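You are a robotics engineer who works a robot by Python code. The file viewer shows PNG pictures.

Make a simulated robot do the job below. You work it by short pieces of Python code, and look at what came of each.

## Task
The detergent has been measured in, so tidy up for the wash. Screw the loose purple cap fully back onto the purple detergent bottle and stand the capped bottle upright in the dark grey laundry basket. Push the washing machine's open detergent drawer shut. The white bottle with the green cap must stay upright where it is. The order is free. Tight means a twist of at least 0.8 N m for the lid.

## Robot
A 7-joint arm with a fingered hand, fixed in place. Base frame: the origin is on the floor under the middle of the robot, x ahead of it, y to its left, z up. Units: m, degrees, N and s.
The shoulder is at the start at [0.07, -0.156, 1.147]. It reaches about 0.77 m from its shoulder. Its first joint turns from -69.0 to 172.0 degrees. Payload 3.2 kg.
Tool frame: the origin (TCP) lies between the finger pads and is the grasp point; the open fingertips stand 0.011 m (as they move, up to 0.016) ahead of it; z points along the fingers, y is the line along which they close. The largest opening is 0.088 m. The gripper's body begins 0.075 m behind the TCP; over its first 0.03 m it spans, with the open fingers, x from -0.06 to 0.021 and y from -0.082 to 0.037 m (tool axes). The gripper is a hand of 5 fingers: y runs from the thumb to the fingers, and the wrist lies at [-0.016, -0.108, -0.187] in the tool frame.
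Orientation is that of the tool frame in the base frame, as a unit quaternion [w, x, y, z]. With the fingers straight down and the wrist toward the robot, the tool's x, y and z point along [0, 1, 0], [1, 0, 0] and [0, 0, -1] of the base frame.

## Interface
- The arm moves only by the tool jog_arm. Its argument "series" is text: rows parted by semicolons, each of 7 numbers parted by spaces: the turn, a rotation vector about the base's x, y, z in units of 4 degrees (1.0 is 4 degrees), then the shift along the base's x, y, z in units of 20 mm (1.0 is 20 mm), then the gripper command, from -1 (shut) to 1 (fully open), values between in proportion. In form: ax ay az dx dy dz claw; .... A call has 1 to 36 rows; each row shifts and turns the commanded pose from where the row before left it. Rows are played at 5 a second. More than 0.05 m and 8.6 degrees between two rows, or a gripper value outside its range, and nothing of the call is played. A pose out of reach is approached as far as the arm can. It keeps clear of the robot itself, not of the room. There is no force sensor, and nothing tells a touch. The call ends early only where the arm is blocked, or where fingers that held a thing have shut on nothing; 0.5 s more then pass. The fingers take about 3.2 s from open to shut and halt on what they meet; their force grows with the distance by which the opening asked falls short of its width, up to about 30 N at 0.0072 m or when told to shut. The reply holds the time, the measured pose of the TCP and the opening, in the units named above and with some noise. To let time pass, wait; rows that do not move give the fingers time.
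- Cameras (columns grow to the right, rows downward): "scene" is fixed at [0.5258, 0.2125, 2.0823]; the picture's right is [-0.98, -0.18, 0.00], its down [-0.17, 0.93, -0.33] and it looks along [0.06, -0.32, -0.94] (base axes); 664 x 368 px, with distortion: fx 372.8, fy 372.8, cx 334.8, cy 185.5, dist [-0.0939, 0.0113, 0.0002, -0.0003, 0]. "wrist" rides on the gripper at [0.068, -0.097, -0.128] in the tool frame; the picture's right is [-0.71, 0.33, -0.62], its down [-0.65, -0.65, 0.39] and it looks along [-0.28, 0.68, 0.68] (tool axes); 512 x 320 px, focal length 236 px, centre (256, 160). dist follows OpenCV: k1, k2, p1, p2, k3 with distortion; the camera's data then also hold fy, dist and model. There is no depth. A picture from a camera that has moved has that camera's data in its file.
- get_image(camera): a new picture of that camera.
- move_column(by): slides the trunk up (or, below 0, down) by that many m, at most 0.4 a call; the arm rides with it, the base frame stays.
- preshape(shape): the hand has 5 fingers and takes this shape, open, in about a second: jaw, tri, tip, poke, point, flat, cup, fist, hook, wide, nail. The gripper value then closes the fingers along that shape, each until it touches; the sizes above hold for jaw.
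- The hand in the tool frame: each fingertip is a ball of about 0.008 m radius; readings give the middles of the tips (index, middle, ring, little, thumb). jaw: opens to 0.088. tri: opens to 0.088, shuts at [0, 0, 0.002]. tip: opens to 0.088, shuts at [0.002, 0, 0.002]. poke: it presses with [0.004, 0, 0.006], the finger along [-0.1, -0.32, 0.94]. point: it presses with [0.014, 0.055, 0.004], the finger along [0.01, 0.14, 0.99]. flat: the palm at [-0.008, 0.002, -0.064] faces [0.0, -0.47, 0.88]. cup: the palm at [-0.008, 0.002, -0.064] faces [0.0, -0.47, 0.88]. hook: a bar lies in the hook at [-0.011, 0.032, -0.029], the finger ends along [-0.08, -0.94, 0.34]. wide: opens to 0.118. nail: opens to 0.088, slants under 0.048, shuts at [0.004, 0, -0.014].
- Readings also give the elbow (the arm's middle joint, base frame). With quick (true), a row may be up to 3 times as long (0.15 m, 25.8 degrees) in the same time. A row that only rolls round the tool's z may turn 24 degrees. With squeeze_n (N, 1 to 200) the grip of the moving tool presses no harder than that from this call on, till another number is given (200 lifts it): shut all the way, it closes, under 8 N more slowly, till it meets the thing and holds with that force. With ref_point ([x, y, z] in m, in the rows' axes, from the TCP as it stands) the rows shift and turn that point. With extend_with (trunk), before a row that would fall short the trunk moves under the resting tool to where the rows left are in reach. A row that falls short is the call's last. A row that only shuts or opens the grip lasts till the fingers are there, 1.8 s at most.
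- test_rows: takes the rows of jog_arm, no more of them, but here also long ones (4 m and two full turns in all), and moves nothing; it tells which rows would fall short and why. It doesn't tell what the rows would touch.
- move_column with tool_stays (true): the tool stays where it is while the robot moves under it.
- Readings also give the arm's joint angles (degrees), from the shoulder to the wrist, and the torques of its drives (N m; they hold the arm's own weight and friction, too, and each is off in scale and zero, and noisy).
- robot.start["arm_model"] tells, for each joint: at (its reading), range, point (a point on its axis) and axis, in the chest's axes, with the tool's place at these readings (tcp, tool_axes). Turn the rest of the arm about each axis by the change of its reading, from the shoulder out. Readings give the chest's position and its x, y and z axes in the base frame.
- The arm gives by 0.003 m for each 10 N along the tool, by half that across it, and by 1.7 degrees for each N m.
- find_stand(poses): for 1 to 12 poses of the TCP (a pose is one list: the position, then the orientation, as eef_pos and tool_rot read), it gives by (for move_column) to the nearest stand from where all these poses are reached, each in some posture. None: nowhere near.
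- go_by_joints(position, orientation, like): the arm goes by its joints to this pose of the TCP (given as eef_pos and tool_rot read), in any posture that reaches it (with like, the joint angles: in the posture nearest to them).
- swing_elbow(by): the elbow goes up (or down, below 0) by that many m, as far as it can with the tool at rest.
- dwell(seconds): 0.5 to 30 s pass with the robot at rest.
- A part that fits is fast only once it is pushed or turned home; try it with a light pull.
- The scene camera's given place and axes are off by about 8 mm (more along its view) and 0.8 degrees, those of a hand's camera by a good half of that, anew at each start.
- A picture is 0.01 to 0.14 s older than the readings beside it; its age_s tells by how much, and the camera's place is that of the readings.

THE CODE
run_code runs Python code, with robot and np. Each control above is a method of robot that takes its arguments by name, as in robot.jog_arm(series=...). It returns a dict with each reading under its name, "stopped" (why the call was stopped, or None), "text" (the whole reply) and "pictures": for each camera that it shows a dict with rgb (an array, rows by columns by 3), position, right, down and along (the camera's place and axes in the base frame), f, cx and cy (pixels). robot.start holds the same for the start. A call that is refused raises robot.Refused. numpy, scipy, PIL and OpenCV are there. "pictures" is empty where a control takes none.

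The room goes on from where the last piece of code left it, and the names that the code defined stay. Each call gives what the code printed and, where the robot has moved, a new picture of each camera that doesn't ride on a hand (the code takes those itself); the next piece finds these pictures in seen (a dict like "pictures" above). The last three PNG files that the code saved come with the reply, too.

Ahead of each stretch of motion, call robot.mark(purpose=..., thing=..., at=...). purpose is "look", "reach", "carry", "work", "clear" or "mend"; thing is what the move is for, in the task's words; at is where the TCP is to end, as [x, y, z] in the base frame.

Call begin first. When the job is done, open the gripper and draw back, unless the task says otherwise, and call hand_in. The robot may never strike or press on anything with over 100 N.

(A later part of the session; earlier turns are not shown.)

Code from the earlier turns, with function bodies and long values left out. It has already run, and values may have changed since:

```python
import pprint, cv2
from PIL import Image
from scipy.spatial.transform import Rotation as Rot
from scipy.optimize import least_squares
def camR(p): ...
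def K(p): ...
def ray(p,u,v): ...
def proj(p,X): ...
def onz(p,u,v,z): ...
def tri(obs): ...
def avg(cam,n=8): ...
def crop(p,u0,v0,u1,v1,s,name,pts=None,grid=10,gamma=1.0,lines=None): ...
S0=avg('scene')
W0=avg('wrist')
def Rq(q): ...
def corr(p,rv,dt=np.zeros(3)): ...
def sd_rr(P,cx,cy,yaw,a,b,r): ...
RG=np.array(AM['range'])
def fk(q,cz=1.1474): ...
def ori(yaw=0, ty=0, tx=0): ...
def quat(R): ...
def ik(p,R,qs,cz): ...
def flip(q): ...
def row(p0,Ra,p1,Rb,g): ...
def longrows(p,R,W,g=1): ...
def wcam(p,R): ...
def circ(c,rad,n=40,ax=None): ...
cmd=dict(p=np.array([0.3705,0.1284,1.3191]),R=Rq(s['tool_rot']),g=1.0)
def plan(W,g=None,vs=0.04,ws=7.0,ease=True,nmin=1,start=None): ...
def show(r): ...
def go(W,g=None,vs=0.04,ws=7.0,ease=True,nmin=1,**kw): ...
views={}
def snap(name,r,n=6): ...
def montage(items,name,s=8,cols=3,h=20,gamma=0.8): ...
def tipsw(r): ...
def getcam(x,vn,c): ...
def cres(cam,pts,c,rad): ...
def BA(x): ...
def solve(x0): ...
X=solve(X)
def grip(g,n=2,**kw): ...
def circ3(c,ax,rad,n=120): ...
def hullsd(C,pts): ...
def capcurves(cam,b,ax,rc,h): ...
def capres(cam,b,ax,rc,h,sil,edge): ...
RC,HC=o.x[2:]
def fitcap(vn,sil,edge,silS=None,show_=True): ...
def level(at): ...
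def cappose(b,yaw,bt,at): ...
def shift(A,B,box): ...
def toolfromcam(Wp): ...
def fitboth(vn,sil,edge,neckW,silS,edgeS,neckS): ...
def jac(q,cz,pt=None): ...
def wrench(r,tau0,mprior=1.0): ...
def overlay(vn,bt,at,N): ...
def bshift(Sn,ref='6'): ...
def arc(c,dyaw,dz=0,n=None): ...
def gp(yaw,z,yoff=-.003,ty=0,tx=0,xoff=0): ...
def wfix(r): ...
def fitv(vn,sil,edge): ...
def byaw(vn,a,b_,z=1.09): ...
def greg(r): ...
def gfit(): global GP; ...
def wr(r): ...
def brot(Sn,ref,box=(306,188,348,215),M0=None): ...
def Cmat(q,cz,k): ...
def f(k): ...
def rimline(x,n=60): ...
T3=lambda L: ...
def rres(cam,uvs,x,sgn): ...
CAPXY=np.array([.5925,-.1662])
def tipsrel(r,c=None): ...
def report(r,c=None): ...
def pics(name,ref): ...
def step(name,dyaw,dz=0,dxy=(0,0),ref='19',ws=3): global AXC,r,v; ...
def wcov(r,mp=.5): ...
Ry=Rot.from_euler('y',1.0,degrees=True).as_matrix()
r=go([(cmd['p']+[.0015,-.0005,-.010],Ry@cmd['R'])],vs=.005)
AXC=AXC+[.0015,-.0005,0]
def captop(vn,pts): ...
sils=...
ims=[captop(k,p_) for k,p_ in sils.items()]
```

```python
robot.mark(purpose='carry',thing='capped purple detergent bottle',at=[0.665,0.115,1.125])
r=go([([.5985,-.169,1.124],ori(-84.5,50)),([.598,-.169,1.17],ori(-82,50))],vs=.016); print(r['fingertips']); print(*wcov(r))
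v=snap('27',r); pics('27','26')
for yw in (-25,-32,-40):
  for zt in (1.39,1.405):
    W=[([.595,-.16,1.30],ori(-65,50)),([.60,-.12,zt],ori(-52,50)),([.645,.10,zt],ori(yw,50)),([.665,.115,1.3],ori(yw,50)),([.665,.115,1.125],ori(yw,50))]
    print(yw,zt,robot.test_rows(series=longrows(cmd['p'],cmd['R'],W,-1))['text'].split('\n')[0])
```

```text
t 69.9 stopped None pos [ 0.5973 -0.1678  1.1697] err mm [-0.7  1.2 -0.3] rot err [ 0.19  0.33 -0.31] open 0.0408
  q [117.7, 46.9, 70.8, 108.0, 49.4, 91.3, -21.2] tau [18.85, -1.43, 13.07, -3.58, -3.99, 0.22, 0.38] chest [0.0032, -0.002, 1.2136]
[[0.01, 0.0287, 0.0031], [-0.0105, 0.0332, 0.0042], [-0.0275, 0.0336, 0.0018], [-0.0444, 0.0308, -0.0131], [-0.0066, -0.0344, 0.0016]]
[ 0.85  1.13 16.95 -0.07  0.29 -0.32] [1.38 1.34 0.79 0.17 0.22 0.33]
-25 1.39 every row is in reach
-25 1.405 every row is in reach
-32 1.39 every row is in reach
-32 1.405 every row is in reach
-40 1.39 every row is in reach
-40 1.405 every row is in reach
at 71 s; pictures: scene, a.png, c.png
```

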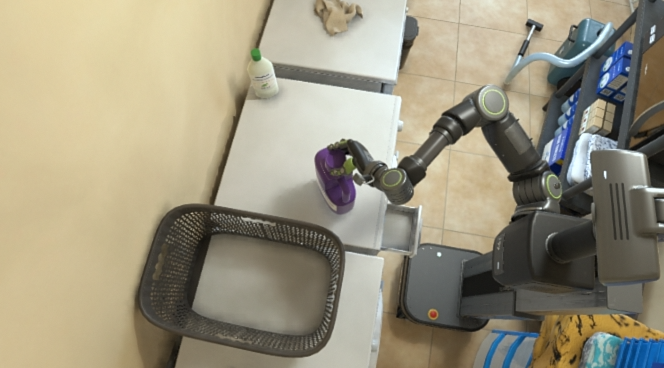

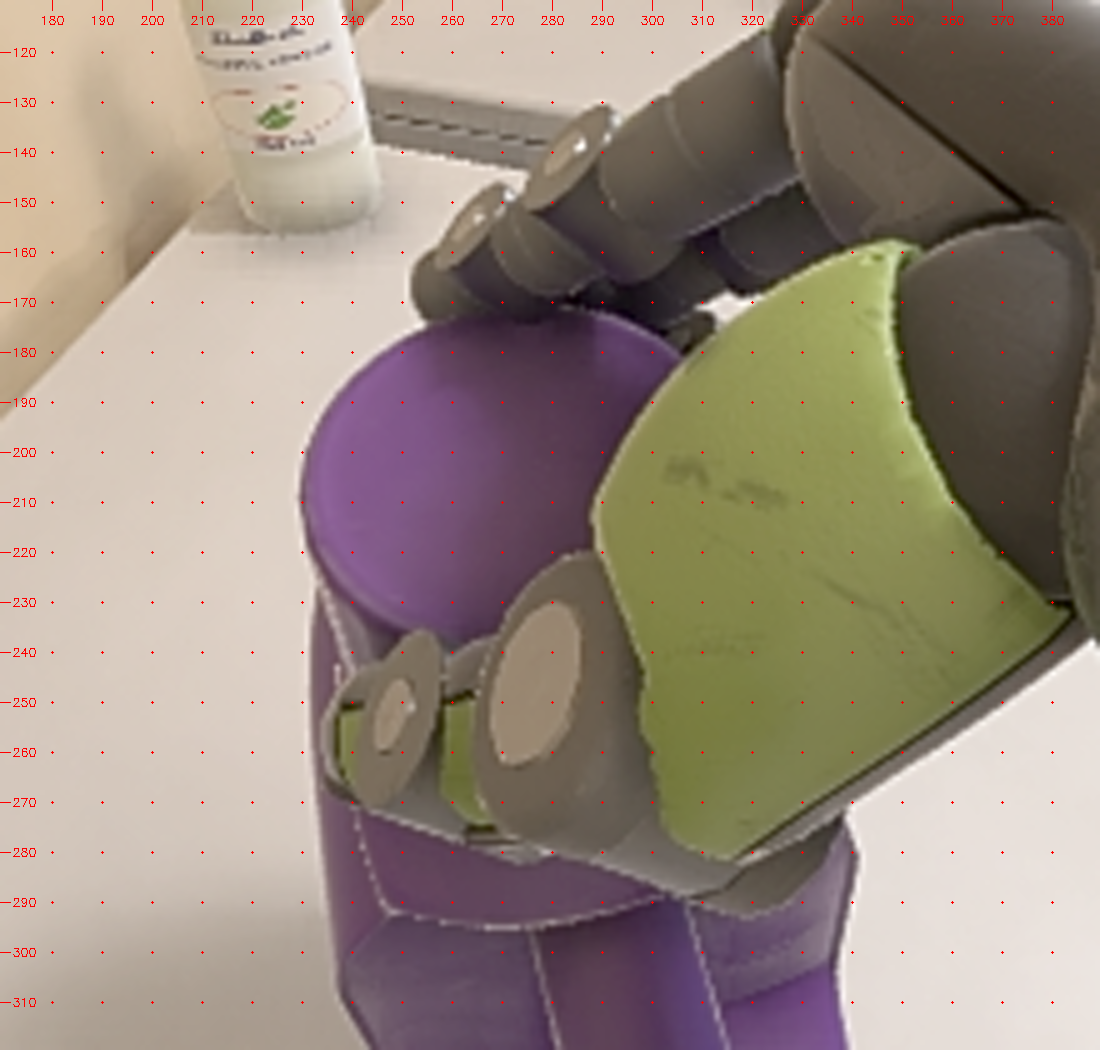

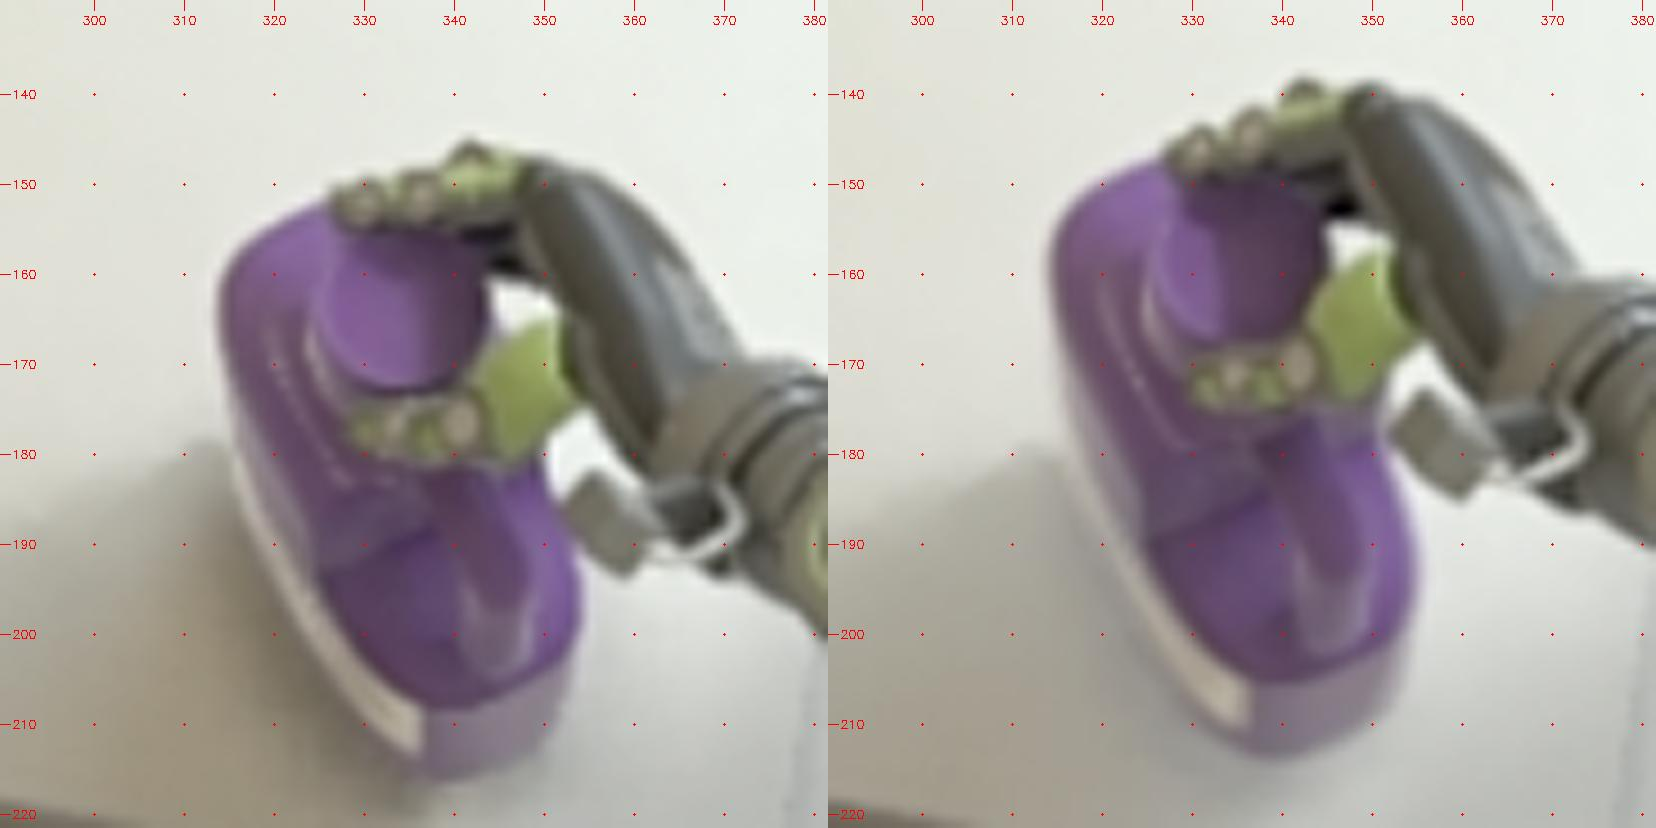

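```python
Wn=avg('wrist',3); print('slip px',shift(views['27']['W'],Wn,(222,176,262,230)))
names=['9','12','13','16','17','21','22','23','24','25','26','27']
D={k:(jac(views[k]['r']['joint angles'],1.213),np.array(views[k]['r']['joint torques'])-greg(views[k]['r'])@GP) for k in names}
def f(y):
    sc=y[:7];c=y[7];o=[sc/.04]
    for i,k in enumerate(names):
        w=y[8+6*i:14+6*i];J,d=D[k];sg=np.hypot([.4,.45,.2,.2,.06,.06,.035],.025*np.array(views[k]['r']['joint torques']))
        o.append(((1+sc)*(J.T@w)-d)/sg)
        if k=='27': o.append(w[[0,1,3,4,5]]/[.3,.3,.15,.15,.01])
        else:
            o.append(w[[0,1,3,4]]/([1.5,1.5,.4,.4] if k in('24','26') else [3.5,3.5,.4,.4]))
            g={'23':(.85,.12),'24':(1,.05),'25':(.92,.08),'26':(1,.05),'17':(.8,.15),'22':(.8,.2)}.get(k)
            if g: o.append([(-w[5]-c*(17-w[2])*g[0])/(g[1])])
    return np.concatenate(o)
o=least_squares(f,np.r_[np.zeros(7),.02,np.concatenate([wr(views[k]['r']) for k in names])]);sd=np.sqrt(np.diag(np.linalg.inv(o.jac.T@o.jac)))
print('scales',o.x[:7],'c',o.x[7],sd[7],'final twist',o.x[7]*62,'+-',sd[7]*62,'chi2',2*o.cost,len(o.fun)-len(o.x))
print(o.x[8:].reshape(-1,6).round(2))
```

```text
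slip px (array([-0., -0.]), 1.0)
scales [-0.0218  0.0174  0.048  -0.0191  0.0056 -0.0084 -0.0004] c 0.019452873890436553 0.0023224120506219674 final twist 1.2060781812070662 +- 0.143989547138562 chi2 46.35935510354983 66
[[ -1.61   2.27  -9.69  -0.18   0.46  -0.27]
 [ -2.72   1.99  -9.9   -0.29   0.23  -0.28]
 [ -1.13   4.37 -12.04  -0.24   0.32  -0.35]
 [ -0.87   0.95 -16.41  -0.05   0.2   -0.39]
 [ -3.57   0.76 -19.62   0.2    0.23  -0.46]
 [  1.01  -0.73   0.39  -0.1    0.34   0.14]
 [ -1.25  -0.4  -15.93  -0.03  -0.02  -0.37]
 [  0.18   1.65 -30.73   0.01  -0.16  -0.87]
 [  1.56   0.66 -30.49  -0.01   0.17  -0.92]
 [ -3.26   0.31 -42.     0.2   -0.17  -1.05]
 [ -1.12   1.12 -45.02   0.24  -0.15  -1.22]
 [ -0.06  -0.14  16.33   0.     0.06  -0.  ]]
at 71 s; pictures: none, as the robot has not moved
```

```python
W=[([.600,-.165,1.30],ori(-68,50)),([.61,-.135,1.392],ori(-56,50)),([.635,-.05,1.408],ori(-46,50)),([.665,.108,1.395],ori(-33,50))]
rows,_=plan(W,vs=.027); print(len(rows)); t=robot.test_rows(series='; '.join(rows))['text']; print(t)
if t.startswith('every'):
    r=go(W,vs=.027); print(r['fingertips']); print(*wcov(r))
    v=snap('28',r,3)
    crop(v['W'],0,0,512,320,3,'a.png',grid=50,gamma=.8)
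    crop(v['S'],190,160,400,368,5,'c.png',gamma=.8)
```

```text
21
every row is in reach
fingertips at the last pose, as now bent (base frame): [[0.694, 0.101, 1.4], [0.691, 0.089, 1.384], [0.683, 0.077, 1.372], [0.67, 0.061, 1.369], [0.635, 0.126, 1.388]]
t 75.6 stopped None pos [0.6676 0.1133 1.3953] err mm [2.6 5.3 0.3] rot err [ 0.05  0.33 -0.39] open 0.0411
  q [124.4, -5.9, 92.4, 28.3, 83.1, 65.4, -90.1] tau [22.42, 6.15, 5.26, -2.69, -1.28, -3.87, 0.34] chest [0.0037, 0.0004, 1.2132]
[[0.01, 0.0287, 0.0031], [-0.0105, 0.0332, 0.0042], [-0.0282, 0.0328, 0.0013], [-0.0444, 0.0308, -0.0131], [-0.0066, -0.0344, 0.0016]]
[-0.06 -0.4  15.6   0.07 -0.18  0.14] [1.98 1.2  1.37 0.21 0.41 0.16]
at 76 s; pictures: scene, a.png, c.png
```

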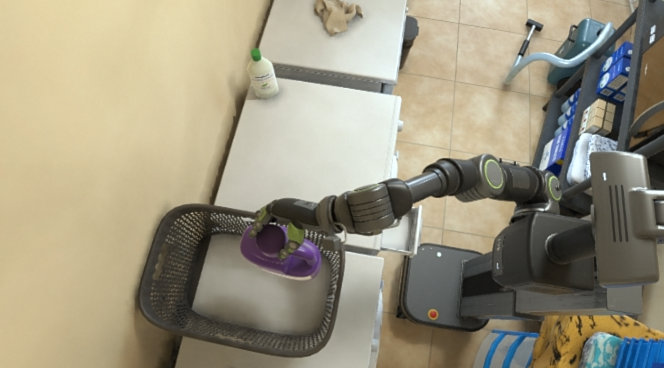

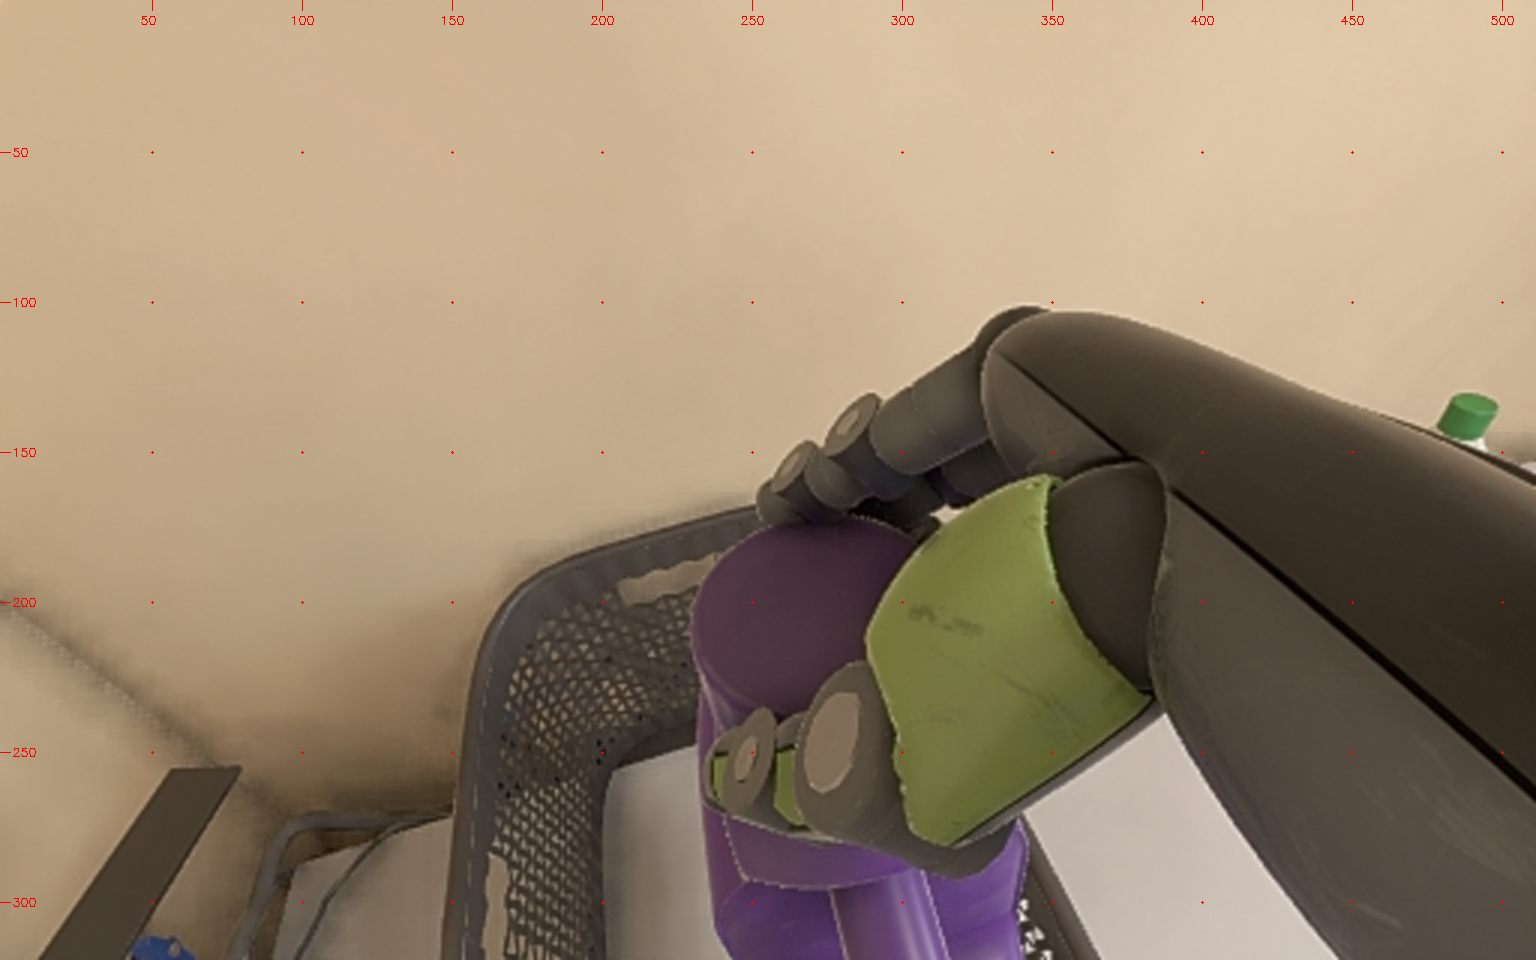

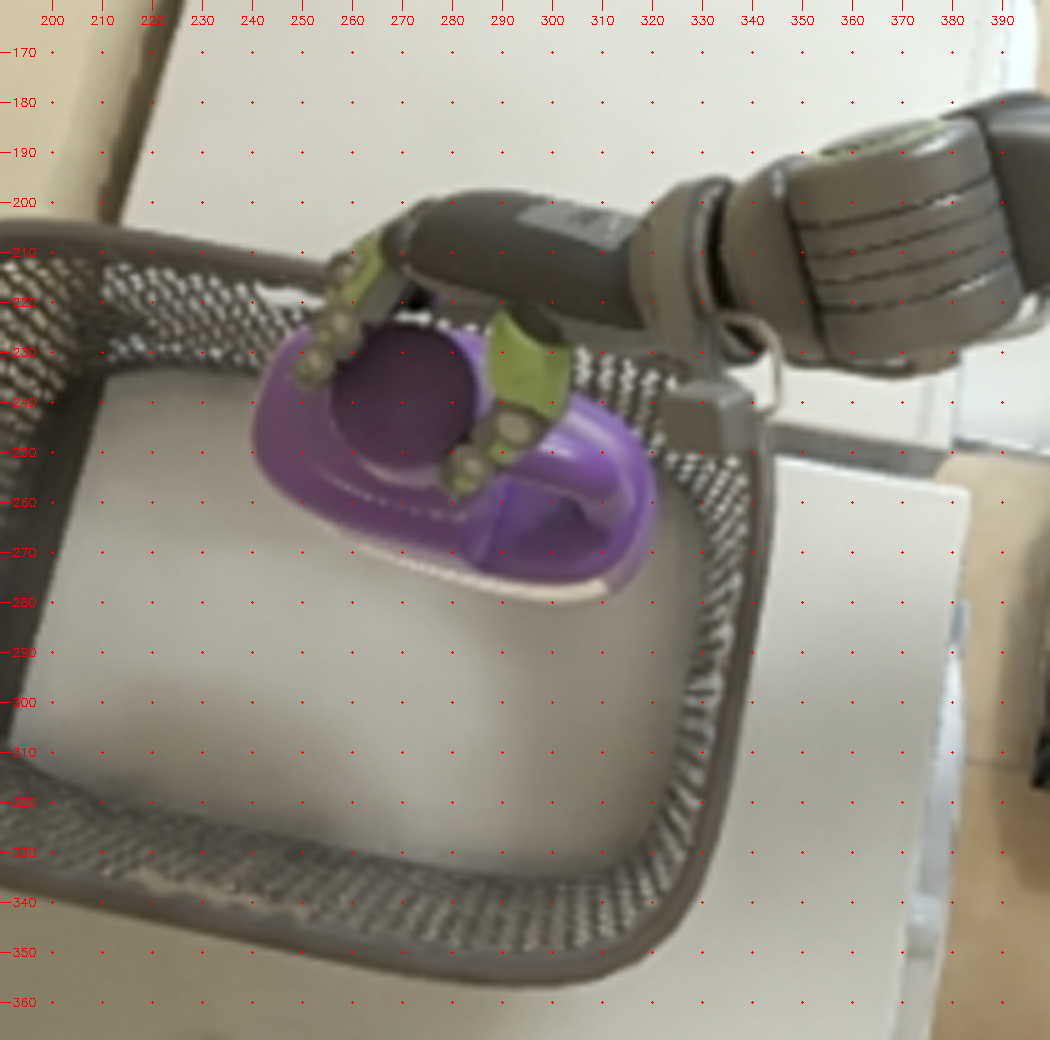

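```python
W=[([.688,.122,1.32],ori(-33,50)),([.695,.13,1.146],ori(-33,50))]
rows,_=plan(W,vs=.027); t=robot.test_rows(series='; '.join(rows))['text']; print(t)
if t.startswith('every'):
    r=go(W,vs=.027); w=wcov(r)[0]; print(w)
    while w[2]>5 and cmd['p'][2]>1.112 and not r['stopped']:
        r=go([(cmd['p']+[0,0,-.016 if cmd['p'][2]>1.14 else -.007],cmd['R'])],vs=.007); w=wcov(r)[0]; print(w)
    v=snap('29',r,3); print(r['fingertips'])
    crop(v['W'],170,110,390,320,5,'a.png',gamma=.7)
    crop(v['S'],190,160,400,368,5,'c.png',gamma=.8)
    print('basket',shift(S0,v['S'],(135,200,230,350)))
```

```text
every row is in reach
fingertips at the last pose, as now bent (base frame): [[0.724, 0.123, 1.151], [0.721, 0.111, 1.135], [0.712, 0.1, 1.123], [0.7, 0.083, 1.12], [0.665, 0.148, 1.139]]
t 79.2 stopped None pos [0.6943 0.1322 1.1432] err mm [-0.7  2.2 -2.8] rot err [0.02 0.2  0.11] open 0.0407
  q [104.1, 8.5, 76.4, 64.1, 57.5, 46.9, -53.6] tau [24.23, 3.0, 12.44, -4.24, -2.2, -2.21, 0.33] chest [0.0042, 0.0005, 1.2136]
[-0.54 -1.67 17.11  0.15  0.19  0.47]
t 80.5 stopped None pos [0.6945 0.1293 1.136 ] err mm [-0.5 -0.7  6. ] rot err [ 0.03 -0.14  0.22] open 0.0404
  q [103.1, 8.7, 75.5, 64.3, 55.9, 45.7, -52.1] tau [16.31, 1.06, 7.57, -2.54, -0.88, -0.63, 0.03] chest [0.0037, 0.0001, 1.2131]
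[ 1.66  1.24  4.36 -0.29  0.58 -0.11]
[[0.01, 0.0287, 0.0031], [-0.0105, 0.0332, 0.0042], [-0.028, 0.0317, 0.0013], [-0.0444, 0.0308, -0.0131], [-0.006, -0.0341, 0.002]]
basket (array([ 0.12, -0.03]), 0.972)
at 81 s; pictures: scene, a.png, c.png
```

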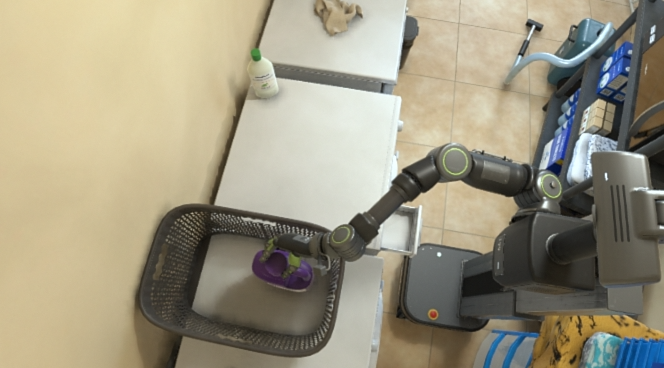

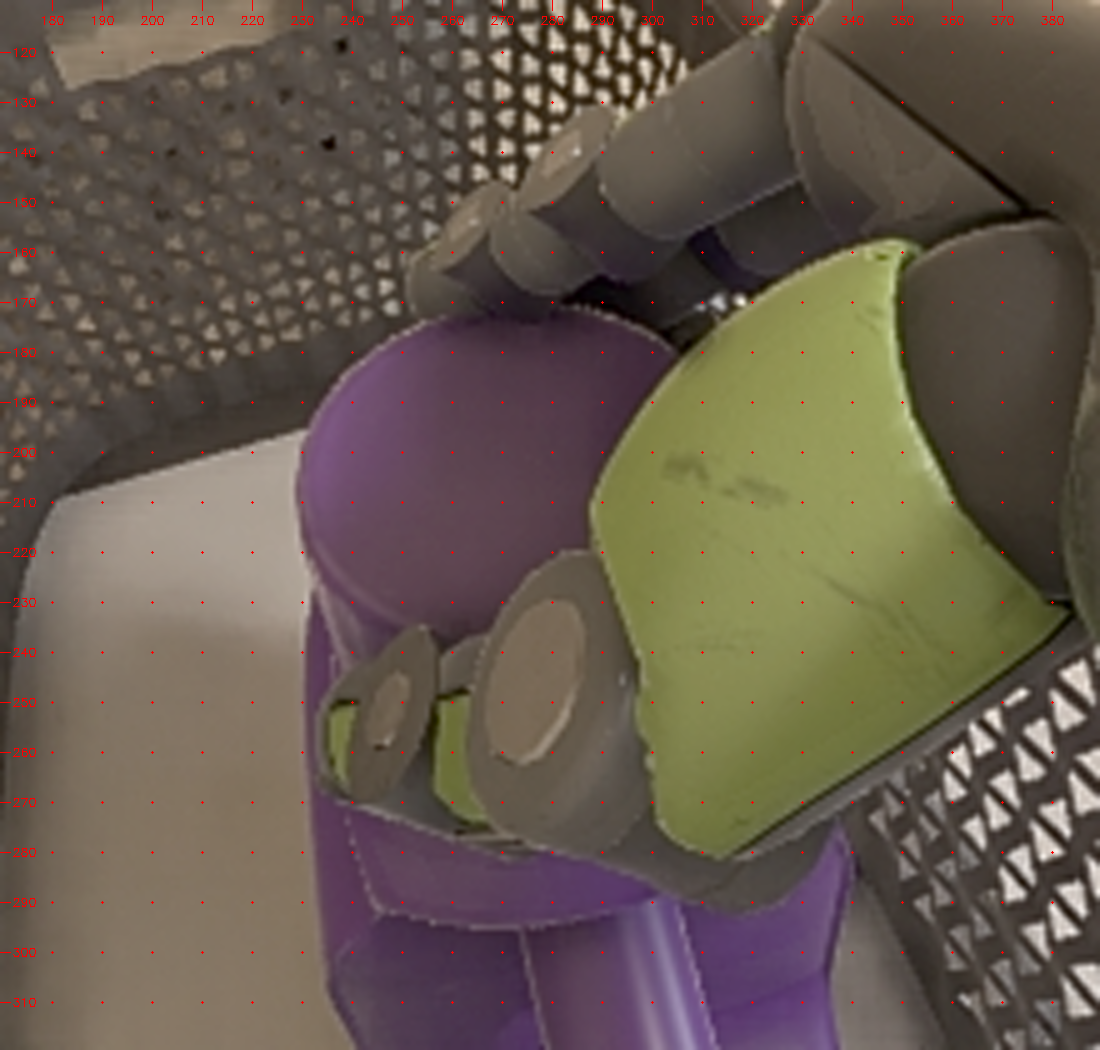

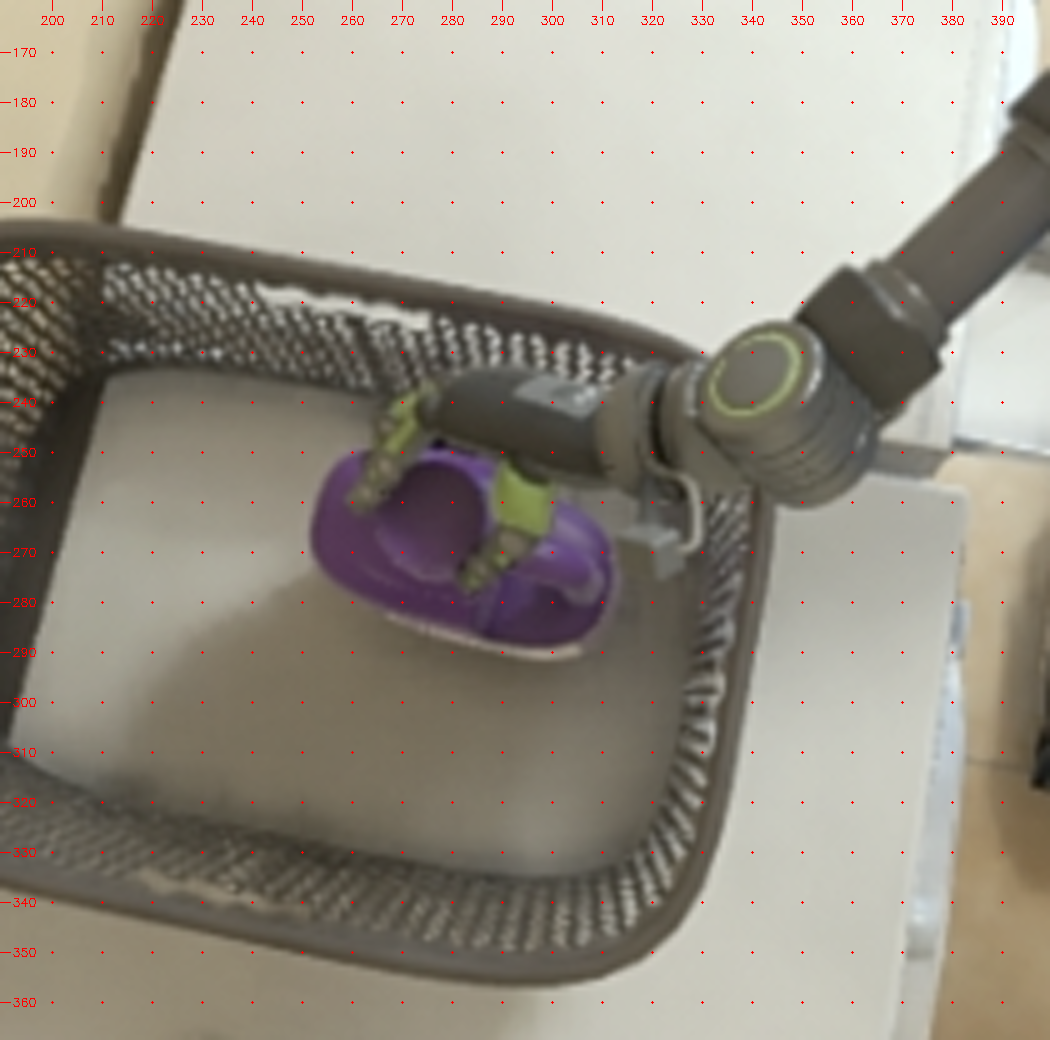

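```python
cS=getcam(X,'1','S')
for z in (.82,.835):
    print(z,'front R',onz(cS,421.3,204.5,z),'front L',onz(cS,416.3,253.8,z),'back of panel',onz(cS,413.3,253.5,z),'machine',onz(cS,379.8,247,z),onz(cS,386.5,203,z))
for z in (.70,.73,.76,.79): print(z,'bottom L',onz(cS,411,257.3,z),'handle',onz(cS,422,218.5,z),onz(cS,419.3,245.5,z))
crop(views['13']['W'],150,200,400,320,6,'a.png'); crop(views['1']['W'],0,250,300,320,5,'b.png');crop(W0,100,250,280,320,8,'c.png')
for yw,ty in ((-10,60),(0,60),(0,45),(-10,75),(5,75)):
    W=[([.655,.075,1.215],ori(-33,50)),([.53,-.10,1.16],ori(-28,52)),([.36,-.22,.98],ori(-15,55)),([.21,-.17,.89],ori(yw,ty)),([.205,-.085,.795],ori(yw,ty)),([.36,-.085,.795],ori(yw,ty))]
    print(yw,ty,robot.test_rows(series=longrows(cmd['p'],cmd['R'],W,1))['text'].split('\n')[0])
    q=np.array(r['joint angles'])
    for p_,R_ in W:
        q,e=ik(np.array(p_),R_,q,1.213);print('   ',q.round(0),round(e,1),fk(q,1.213)[2][[3,5]].round(2).tolist())
```

```text
0.82 front R [ 0.2853 -0.1958  0.82  ] front L [ 0.2832 -0.0202  0.82  ] back of panel [ 0.2934 -0.0194  0.82  ] machine [ 0.4084 -0.0215  0.82  ] [ 0.4073 -0.1793  0.82  ]
0.835 front R [ 0.2882 -0.1909  0.835 ] front L [ 0.2861 -0.0174  0.835 ] back of panel [ 0.2961 -0.0167  0.835 ] machine [ 0.4098 -0.0187  0.835 ] [ 0.4087 -0.1746  0.835 ]
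0.7 bottom L [ 0.278  -0.0263  0.7   ] handle [ 0.2538 -0.1801  0.7   ] [ 0.2525 -0.0752  0.7   ]
0.73 bottom L [ 0.2834 -0.021   0.73  ] handle [ 0.2597 -0.1715  0.73  ] [ 0.2585 -0.0689  0.73  ]
0.76 bottom L [ 0.2888 -0.0158  0.76  ] handle [ 0.2656 -0.1629  0.76  ] [ 0.2644 -0.0626  0.76  ]
0.79 bottom L [ 0.2942 -0.0106  0.79  ] handle [ 0.2715 -0.1543  0.79  ] [ 0.2704 -0.0564  0.79  ]
-10 60 every row is in reach
    [113.  24.  80.  82.  63.  53. -57.] 0.0 [[0.29, -0.23, 1.3], [0.48, 0.01, 1.32]]
    [114.  79.  76. 128.  60.  44. -69.] 0.0 [[0.14, -0.4, 1.24], [0.36, -0.19, 1.26]]
    [ 121.  146.   44.  132.  103.   43. -171.] 0.0 [[-0.09, -0.31, 1.1], [0.21, -0.35, 1.07]]
    [  56.  117.   45.  129.   36.  -40. -112.] 0.0 [[-0.02, -0.39, 1.25], [0.07, -0.32, 0.97]]
    [  43.   73.   42.  115.   83.  -58. -151.] 0.0 [[0.12, -0.39, 1.13], [0.07, -0.23, 0.87]]
    [  58.   67.   51.  106.   90.  -40. -138.] 0.0 [[0.16, -0.38, 1.14], [0.22, -0.23, 0.87]]
0 60 every row is in reach
    [113.  24.  80.  82.  63.  53. -57.] 0.0 [[0.29, -0.23, 1.3], [0.48, 0.01, 1.32]]
    [114.  79.  76. 128.  60.  44. -69.] 0.0 [[0.14, -0.4, 1.24], [0.36, -0.19, 1.26]]
    [ 121.  146.   44.  132.  103.   43. -171.] 0.0 [[-0.09, -0.31, 1.1], [0.21, -0.35, 1.07]]
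    [ 104.  146.   33.  143.   90.   38. -171.] 109.1 [[-0.12, -0.31, 1.14], [0.17, -0.27, 1.04]]
    [ 129.  109.  -28.  113.   36.  -32. -122.] 0.0 [[0.01, -0.39, 1.14], [0.1, -0.25, 0.87]]
    [169. 116. -43. 101.   8. -19. -81.] 0.0 [[0.07, -0.37, 1.09], [0.25, -0.25, 0.87]]
0 45 every row is in reach
    [113.  24.  80.  82.  63.  53. -57.] 0.0 [[0.29, -0.23, 1.3], [0.48, 0.01, 1.32]]
    [114.  79.  76. 128.  60.  44. -69.] 0.0 [[0.14, -0.4, 1.24], [0.36, -0.19, 1.26]]
    [ 121.  146.   44.  132.  103.   43. -171.] 0.0 [[-0.09, -0.31, 1.1], [0.21, -0.35, 1.07]]
    [  41.  121.   65.  137.   35.  -27. -118.] 0.0 [[-0.01, -0.38, 1.29], [0.1, -0.31, 1.01]]
    [   2.   85.   94.  125.   86.  -33. -171.] 0.0 [[0.07, -0.4, 1.16], [0.1, -0.23, 0.92]]
    [  18.   75.  104.  112.   98.  -10. -168.] 0.0 [[0.11, -0.39, 1.13], [0.25, -0.23, 0.92]]
-10 75 every row is in reach
    [113.  24.  80.  82.  63.  53. -57.] 0.0 [[0.29, -0.23, 1.3], [0.48, 0.01, 1.32]]
    [114.  79.  76. 128.  60.  44. -69.] 0.0 [[0.14, -0.4, 1.24], [0.36, -0.19, 1.26]]
    [ 121.  146.   44.  132.  103.   43. -171.] 0.0 [[-0.09, -0.31, 1.1], [0.21, -0.35, 1.07]]
    [ 105.  146.   29.  139.  102.   31. -171.] 136.3 [[-0.12, -0.31, 1.14], [0.16, -0.28, 1.01]]
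    [ 133.  122.  -32.  101.   27.  -46. -108.] 0.0 [[-0.02, -0.36, 1.1], [0.07, -0.25, 0.83]]
    [159. 129. -33.  92.  12. -32. -82.] 0.0 [[0.03, -0.34, 1.05], [0.22, -0.25, 0.83]]
5 75 every row is in reach
    [113.  24.  80.  82.  63.  53. -57.] 0.0 [[0.29, -0.23, 1.3], [0.48, 0.01, 1.32]]
    [114.  79.  76. 128.  60.  44. -69.] 0.0 [[0.14, -0.4, 1.24], [0.36, -0.19, 1.26]]
    [ 121.  146.   44.  132.  103.   43. -171.] 0.0 [[-0.09, -0.31, 1.1], [0.21, -0.35, 1.07]]
    [ 120.  146.   33.  131.  107.   59. -171.] 138.4 [[-0.09, -0.31, 1.09], [0.21, -0.32, 1.02]]
    [144. 116. -38.  98.  13. -47. -93.] 0.0 [[0.02, -0.37, 1.1], [0.11, -0.28, 0.83]]
    [169. 130. -35.  83. -15. -43. -58.] 0.0 [[0.06, -0.34, 1.04], [0.27, -0.28, 0.83]]
at 81 s; pictures: scene, a.png, b.png, c.png
```

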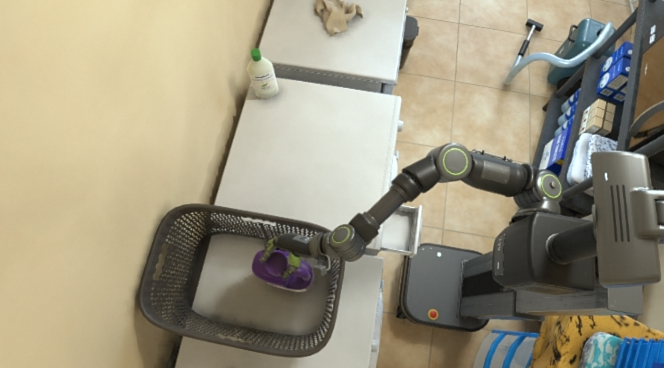

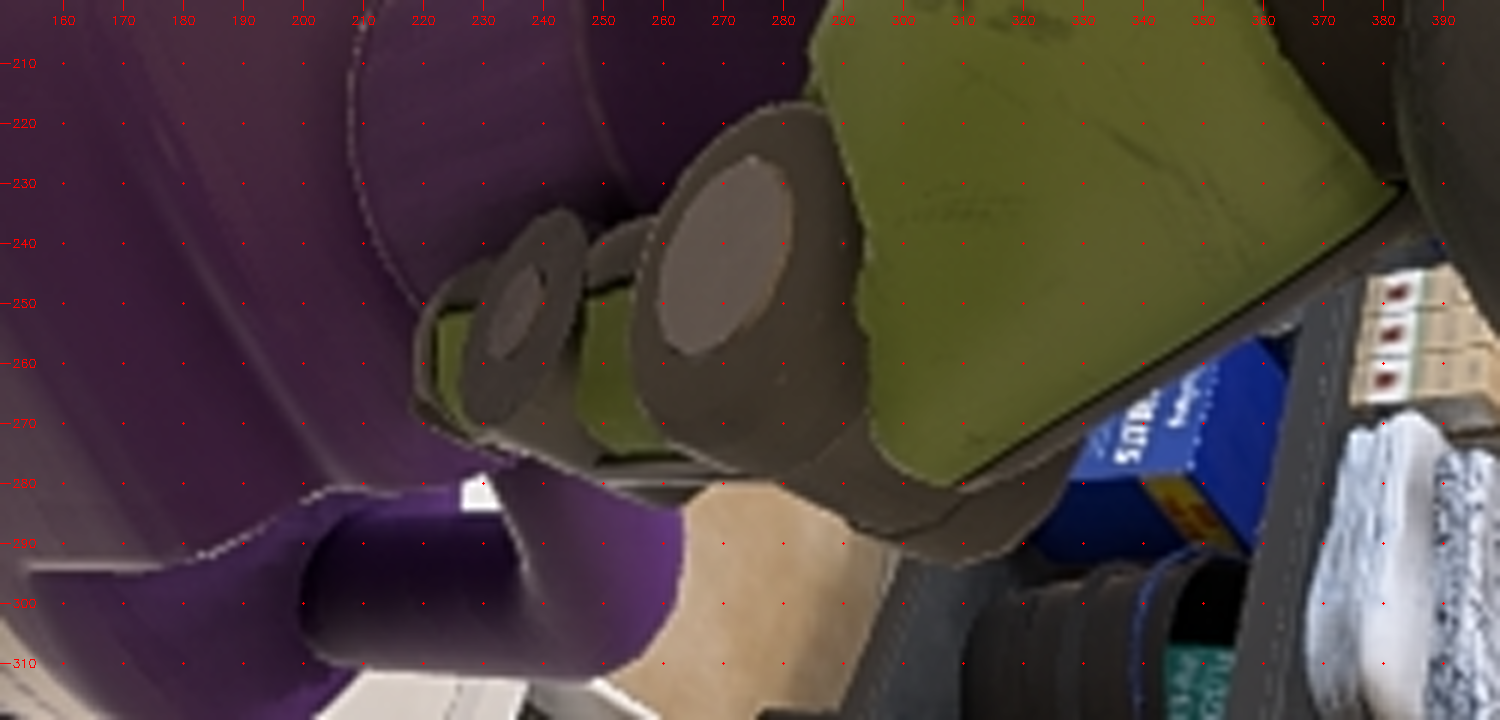

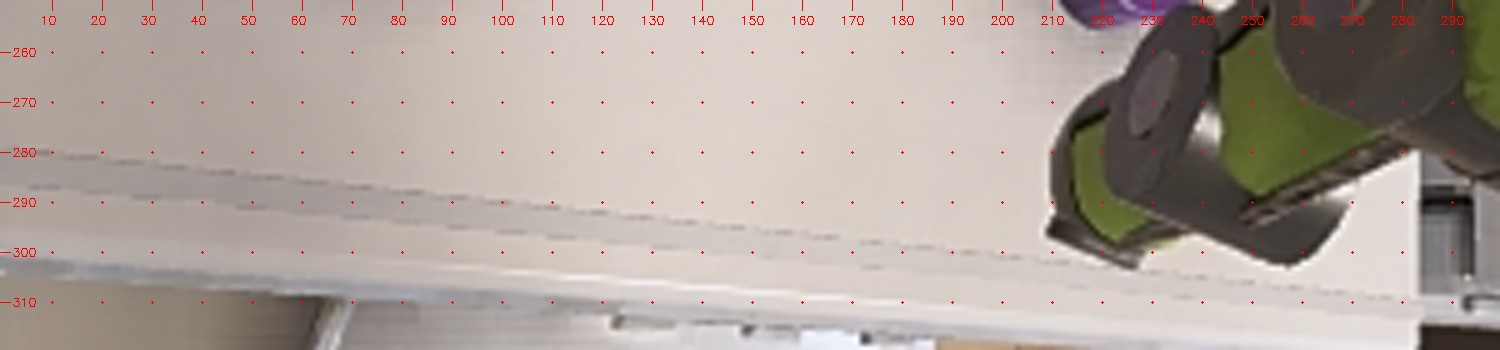

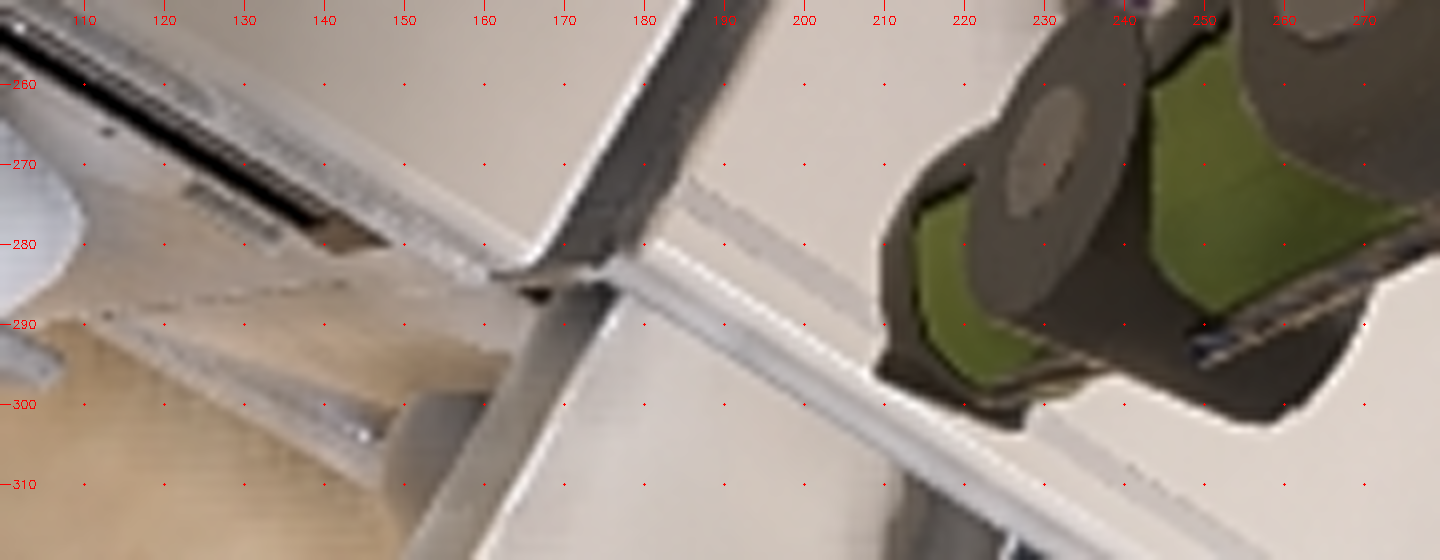

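```python
print('shelf foot',onz(cS,545,108,0),onz(cS,532,175,0.1))
def sim(W,q,cz=1.213,vs=.04,start=None):
    rows,_=plan(W,vs=vs,start=start);st=start or cmd;p=st['p'].copy();R=st['R'].copy();Q=[];E=[];err=0
    for s_ in rows:
        a=np.array(s_.split(),float);p=p+a[3:6]*.02;R=Rot.from_rotvec(np.radians(a[:3]*4)).as_matrix()@R
        for it in range(12):
            pp,RR,_,_=fk(q,cz);e=np.r_[p-pp,Rot.from_matrix(R@RR.T).as_rotvec()];J=jac(q,cz)
            q=np.clip(q+np.degrees(J.T@np.linalg.solve(J@J.T+1e-5*np.eye(6),e*(.4 if it<4 else 1))),RG[:,0],RG[:,1])
        err=max(err,np.linalg.norm(e));Q.append(q);E.append(fk(q,cz)[2][3])
    Q=np.array(Q);E=np.array(E);print('   n',len(rows),'qend',Q[-1].round(0),'maxstep',abs(np.diff(Q,axis=0)).max(0).round(0),'travel',abs(np.diff(Q,axis=0)).sum().round(0),'q4max',Q[:,3].max().round(0),'min elbow x',E[:,0].min().round(2),'err',round(err,4));return rows
for yw,ty in ((-33,50),(-25,50),(-33,30),(-45,30),(-20,30),(-33,15)):
    W=[([.66,.085,1.205],ori(-33,50)),([.55,-.10,1.15],ori(-33,50)),([.42,-.17,.95],ori(yw,ty)),([.215,-.15,.885],ori(yw,ty)),([.20,-.085,.80],ori(yw,ty))]
    print(yw,ty);rows=sim(W,np.array(r['joint angles']))
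    print('   ',robot.test_rows(series='; '.join(rows+['0 0 0 8 0 0 1']))['text'].split('\n')[0])
```

```text
shelf foot [-0.6237 -1.2697  0.    ] [-0.4801 -0.7244  0.1   ]
-33 50
   n 27 qend [ 104.  147.  -12.  125.   59.  -23. -167.] maxstep [ 7. 14.  8.  9. 21. 12. 27.] travel 849.0 q4max 144.0 min elbow x -0.14 err 0.303
    would fall short: row 19, 20, 21, 22, 23, 24, 25 (row 19: joint 4 at its end (1 is at the shoulder); short by 0.036 m and 0.0 degrees; another posture of the arm reaches the last pose; with extend_with the robot looks for a place from which the rows are in reach)
-25 50
   n 27 qend [ 103.  147.   -5.  125.   24.  -14. -136.] maxstep [ 7. 10.  9.  9.  9.  7. 11.] travel 673.0 q4max 144.0 min elbow x -0.14 err 0.1197
    would fall short: row 20, 21, 22, 23, 28 (row 20: joint 4 at its end (1 is at the shoulder); short by 0.033 m and 0.0 degrees; another posture of the arm reaches the last pose; with extend_with the robot looks for a place from which the rows are in reach)
-33 30
   n 27 qend [105. 147. -18. 136. -67.  35. -54.] maxstep [13. 19. 13.  9. 20. 12. 11.] travel 683.0 q4max 144.0 min elbow x -0.13 err 0.4363
    would fall short: row 18, 19, 20, 21, 22, 23, 24, 25, 26, 27, 28 (row 18: joint 4 at its end (1 is at the shoulder); short by 0.036 m and 0.0 degrees; another posture of the arm reaches the last pose; with extend_with the robot looks for a place from which the rows are in reach)
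-45 30
   n 27 qend [111. 147. -28. 134. -70.  50. -46.] maxstep [25. 21. 20.  9. 26. 17. 13.] travel 799.0 q4max 144.0 min elbow x -0.12 err 0.6184
    would fall short: row 17, 18, 19, 20, 21, 22, 23, 24, 25, 26, 27, 28 (row 17: joint 4 at its end (1 is at the shoulder); short by 0.021 m and 2.0 degrees; another posture of the arm reaches the last pose; with extend_with the robot looks for a place from which the rows are in reach)
-20 30
   n 27 qend [101. 147.  -9. 137. -54.  19. -72.] maxstep [10. 14. 12.  9. 14. 10. 11.] travel 665.0 q4max 144.0 min elbow x -0.14 err 0.3262
    would fall short: row 18, 19, 20, 21, 22, 23, 24, 25, 26, 27, 28 (row 18: joint 4 at its end (1 is at the shoulder); short by 0.008 m and 0.0 degrees; another posture of the arm reaches the last pose; with extend_with the robot looks for a place from which the rows are in reach)
-33 15
   n 27 qend [ 23.  62.  69. 139. -32.  93. -39.] maxstep [35. 81. 17.  9. 23. 32. 21.] travel 854.0 q4max 144.0 min elbow x -0.07 err 0.9897
    would fall short: row 18, 19, 20, 21, 22, 23, 24, 25, 26, 27, 28 (row 18: joint 4 at its end (1 is at the shoulder); short by 0.025 m and 0.0 degrees; another posture of the arm reaches the last pose; with extend_with the robot looks for a place from which the rows are in reach)
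at 81 s; pictures: scene
```

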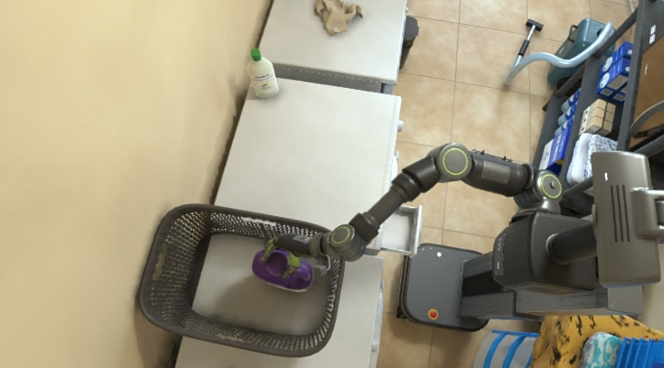

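```python
import itertools
for yw,ty,yv in itertools.product((-18,-8,5),(55,75,90),(-.15,-.21)):
    W=[([.66,.085,1.205],ori(-33,50)),([.56,-.09,1.16],ori(-33,55)),([.44,yv,.94],ori(-25,ty)),([.225,yv,.88],ori(yw,ty)),([.195,-.09,.80],ori(yw,ty))]
    print(yw,ty,yv,end='');rows=sim(W,np.array(r['joint angles']))
    print('   ',robot.test_rows(series='; '.join(rows+['0 0 0 8 0 0 1']))['text'].split('\n')[0][:130])
```

```text
-18 55 -0.15   n 26 qend [ 104.  147.   -1.  121.   -6.  -20. -101.] maxstep [ 7. 19.  9. 10. 20. 15. 25.] travel 798.0 q4max 139.0 min elbow x -0.13 err 0.09
    every row is in reach
-18 55 -0.21   n 28 qend [ 104.  147.   -2.  121.   -2.  -20. -105.] maxstep [ 7. 10. 10.  9.  8.  7.  5.] travel 630.0 q4max 132.0 min elbow x -0.13 err 0.019
    every row is in reach
-18 75 -0.15   n 26 qend [ 44.  54.  29. 103. -91.  87.  42.] maxstep [16. 17. 10. 10. 41. 14. 37.] travel 906.0 q4max 132.0 min elbow x 0.02 err 0.0
    every row is in reach
-18 75 -0.21   n 28 qend [116. 147.  -7. 103.  -4. -44. -90.] maxstep [17. 10. 23.  9. 22. 10. 14.] travel 757.0 q4max 130.0 min elbow x -0.12 err 0.0149
    every row is in reach
-18 90 -0.15   n 26 qend [ 32.  48.  38.  88. -98.  96.  57.] maxstep [ 8. 10.  8. 10. 48. 13. 44.] travel 869.0 q4max 131.0 min elbow x 0.09 err 0.0
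    every row is in reach
-18 90 -0.21   n 28 qend [128. 147. -16.  88.   1. -61. -85.] maxstep [22. 18. 24.  9. 42. 14. 35.] travel 913.0 q4max 130.0 min elbow x -0.11 err 0.0263
    every row is in reach
-8 55 -0.15   n 26 qend [107. 147.   3. 120. -34. -24. -75.] maxstep [ 5. 16.  9. 10. 19. 13. 14.] travel 738.0 q4max 137.0 min elbow x -0.13 err 0.0276
    every row is in reach
-8 55 -0.21   n 28 qend [ 106.  135.   -2.  120.   -1.  -21. -101.] maxstep [10. 10. 13.  9.  8.  7.  6.] travel 636.0 q4max 130.0 min elbow x -0.09 err 0.0
    every row is in reach
-8 75 -0.15   n 26 qend [  49.   58.   28.  102. -101.   78.   47.] maxstep [12. 19. 10. 10. 41. 12. 37.] travel 908.0 q4max 132.0 min elbow x 0.02 err 0.0
    every row is in reach
-8 75 -0.21   n 28 qend [119. 147.  -3. 102. -21. -47. -74.] maxstep [17. 10. 23.  9. 22. 10. 14.] travel 736.0 q4max 130.0 min elbow x -0.11 err 0.009
    every row is in reach
-8 90 -0.15   n 26 qend [  37.   51.   37.   86. -106.   90.   62.] maxstep [ 9. 10.  8. 10. 48. 13. 44.] travel 869.0 q4max 131.0 min elbow x 0.09 err 0.0
    every row is in reach
-8 90 -0.21   n 28 qend [130. 147. -12.  86. -13. -63. -73.] maxstep [22. 18. 24.  9. 42. 14. 35.] travel 887.0 q4max 130.0 min elbow x -0.1 err 0.0253
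    every row is in reach
5 55 -0.15   n 26 qend [112. 147.   7. 117. -57. -36. -55.] maxstep [ 5. 14.  8. 10. 19. 14. 14.] travel 701.0 q4max 133.0 min elbow x -0.12 err 0.0026
    every row is in reach
5 55 -0.21   n 28 qend [ 112.  117.   -6.  117.    7.  -24. -103.] maxstep [14. 10. 17.  9.  8.  8.  9.] travel 685.0 q4max 130.0 min elbow x -0.04 err 0.0
    every row is in reach
5 75 -0.15   n 26 qend [  52.   64.   32.   99. -118.   67.   57.] maxstep [ 9. 15. 10. 10. 41.  9. 37.] travel 904.0 q4max 132.0 min elbow x 0.03 err 0.0
    every row is in reach
5 75 -0.21   n 28 qend [125. 141.  -4.  99. -31. -52. -64.] maxstep [17. 10. 23.  9. 22. 10. 14.] travel 736.0 q4max 130.0 min elbow x -0.07 err 0.0
    every row is in reach
5 90 -0.15   n 26 qend [  42.   52.   36.   84. -118.   84.   70.] maxstep [ 9. 10.  8. 10. 48. 13. 44.] travel 877.0 q4max 131.0 min elbow x 0.09 err 0.0
    every row is in reach
5 90 -0.21   n 28 qend [136. 147.  -8.  84. -29. -69. -60.] maxstep [22. 18. 24.  9. 42. 14. 35.] travel 873.0 q4max 130.0 min elbow x -0.07 err 0.024
    every row is in reach
at 81 s; pictures: scene
```

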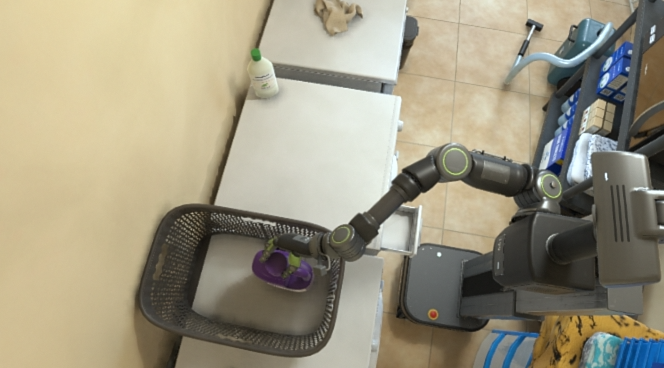

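```python
robot.mark(purpose='clear',thing='capped purple detergent bottle',at=[0.66,0.085,1.205])
r=grip(1,1); print(r['fingertips'],wcov(r)[0])
if r['opening']<.078: r=grip(1,1)
r=go([([.66,.085,1.205],ori(-33,50))],vs=.03)
v=snap('30',r,3)
crop(v['W'],0,0,512,320,3,'a.png',grid=50,gamma=.8)
crop(v['S'],190,160,400,368,5,'c.png',gamma=.8)
```

```text
t 83.0 stopped None pos [0.6954 0.1304 1.1293] err mm [ 0.4  0.4 -0.7] rot err [0.01 0.32 0.05] open 0.0857
  q [102.4, 7.8, 75.3, 62.8, 56.3, 45.3, -52.7] tau [14.18, 1.08, 5.78, -2.05, -0.76, -0.43, -0.02] chest [0.001, -0.0012, 1.2146]
[[0.009, 0.05, -0.002], [-0.0104, 0.0509, 0.0031], [-0.0275, 0.0477, -0.0003], [-0.0448, 0.0445, -0.0191], [0.0, -0.0516, 0.0015]] [ 2.    1.1  -0.48 -0.1   0.04 -0.12]
t 84.2 stopped None pos [0.659  0.0866 1.2017] err mm [-1.   1.6 -3.3] rot err [0.06 0.35 0.18] open 0.0856
  q [112.4, 21.3, 78.0, 79.9, 62.3, 52.1, -55.3] tau [13.16, 0.81, 6.85, -2.38, -0.7, -0.45, -0.1] chest [0.0005, -0.0017, 1.2146]
at 84 s; pictures: scene, a.png, c.png
```

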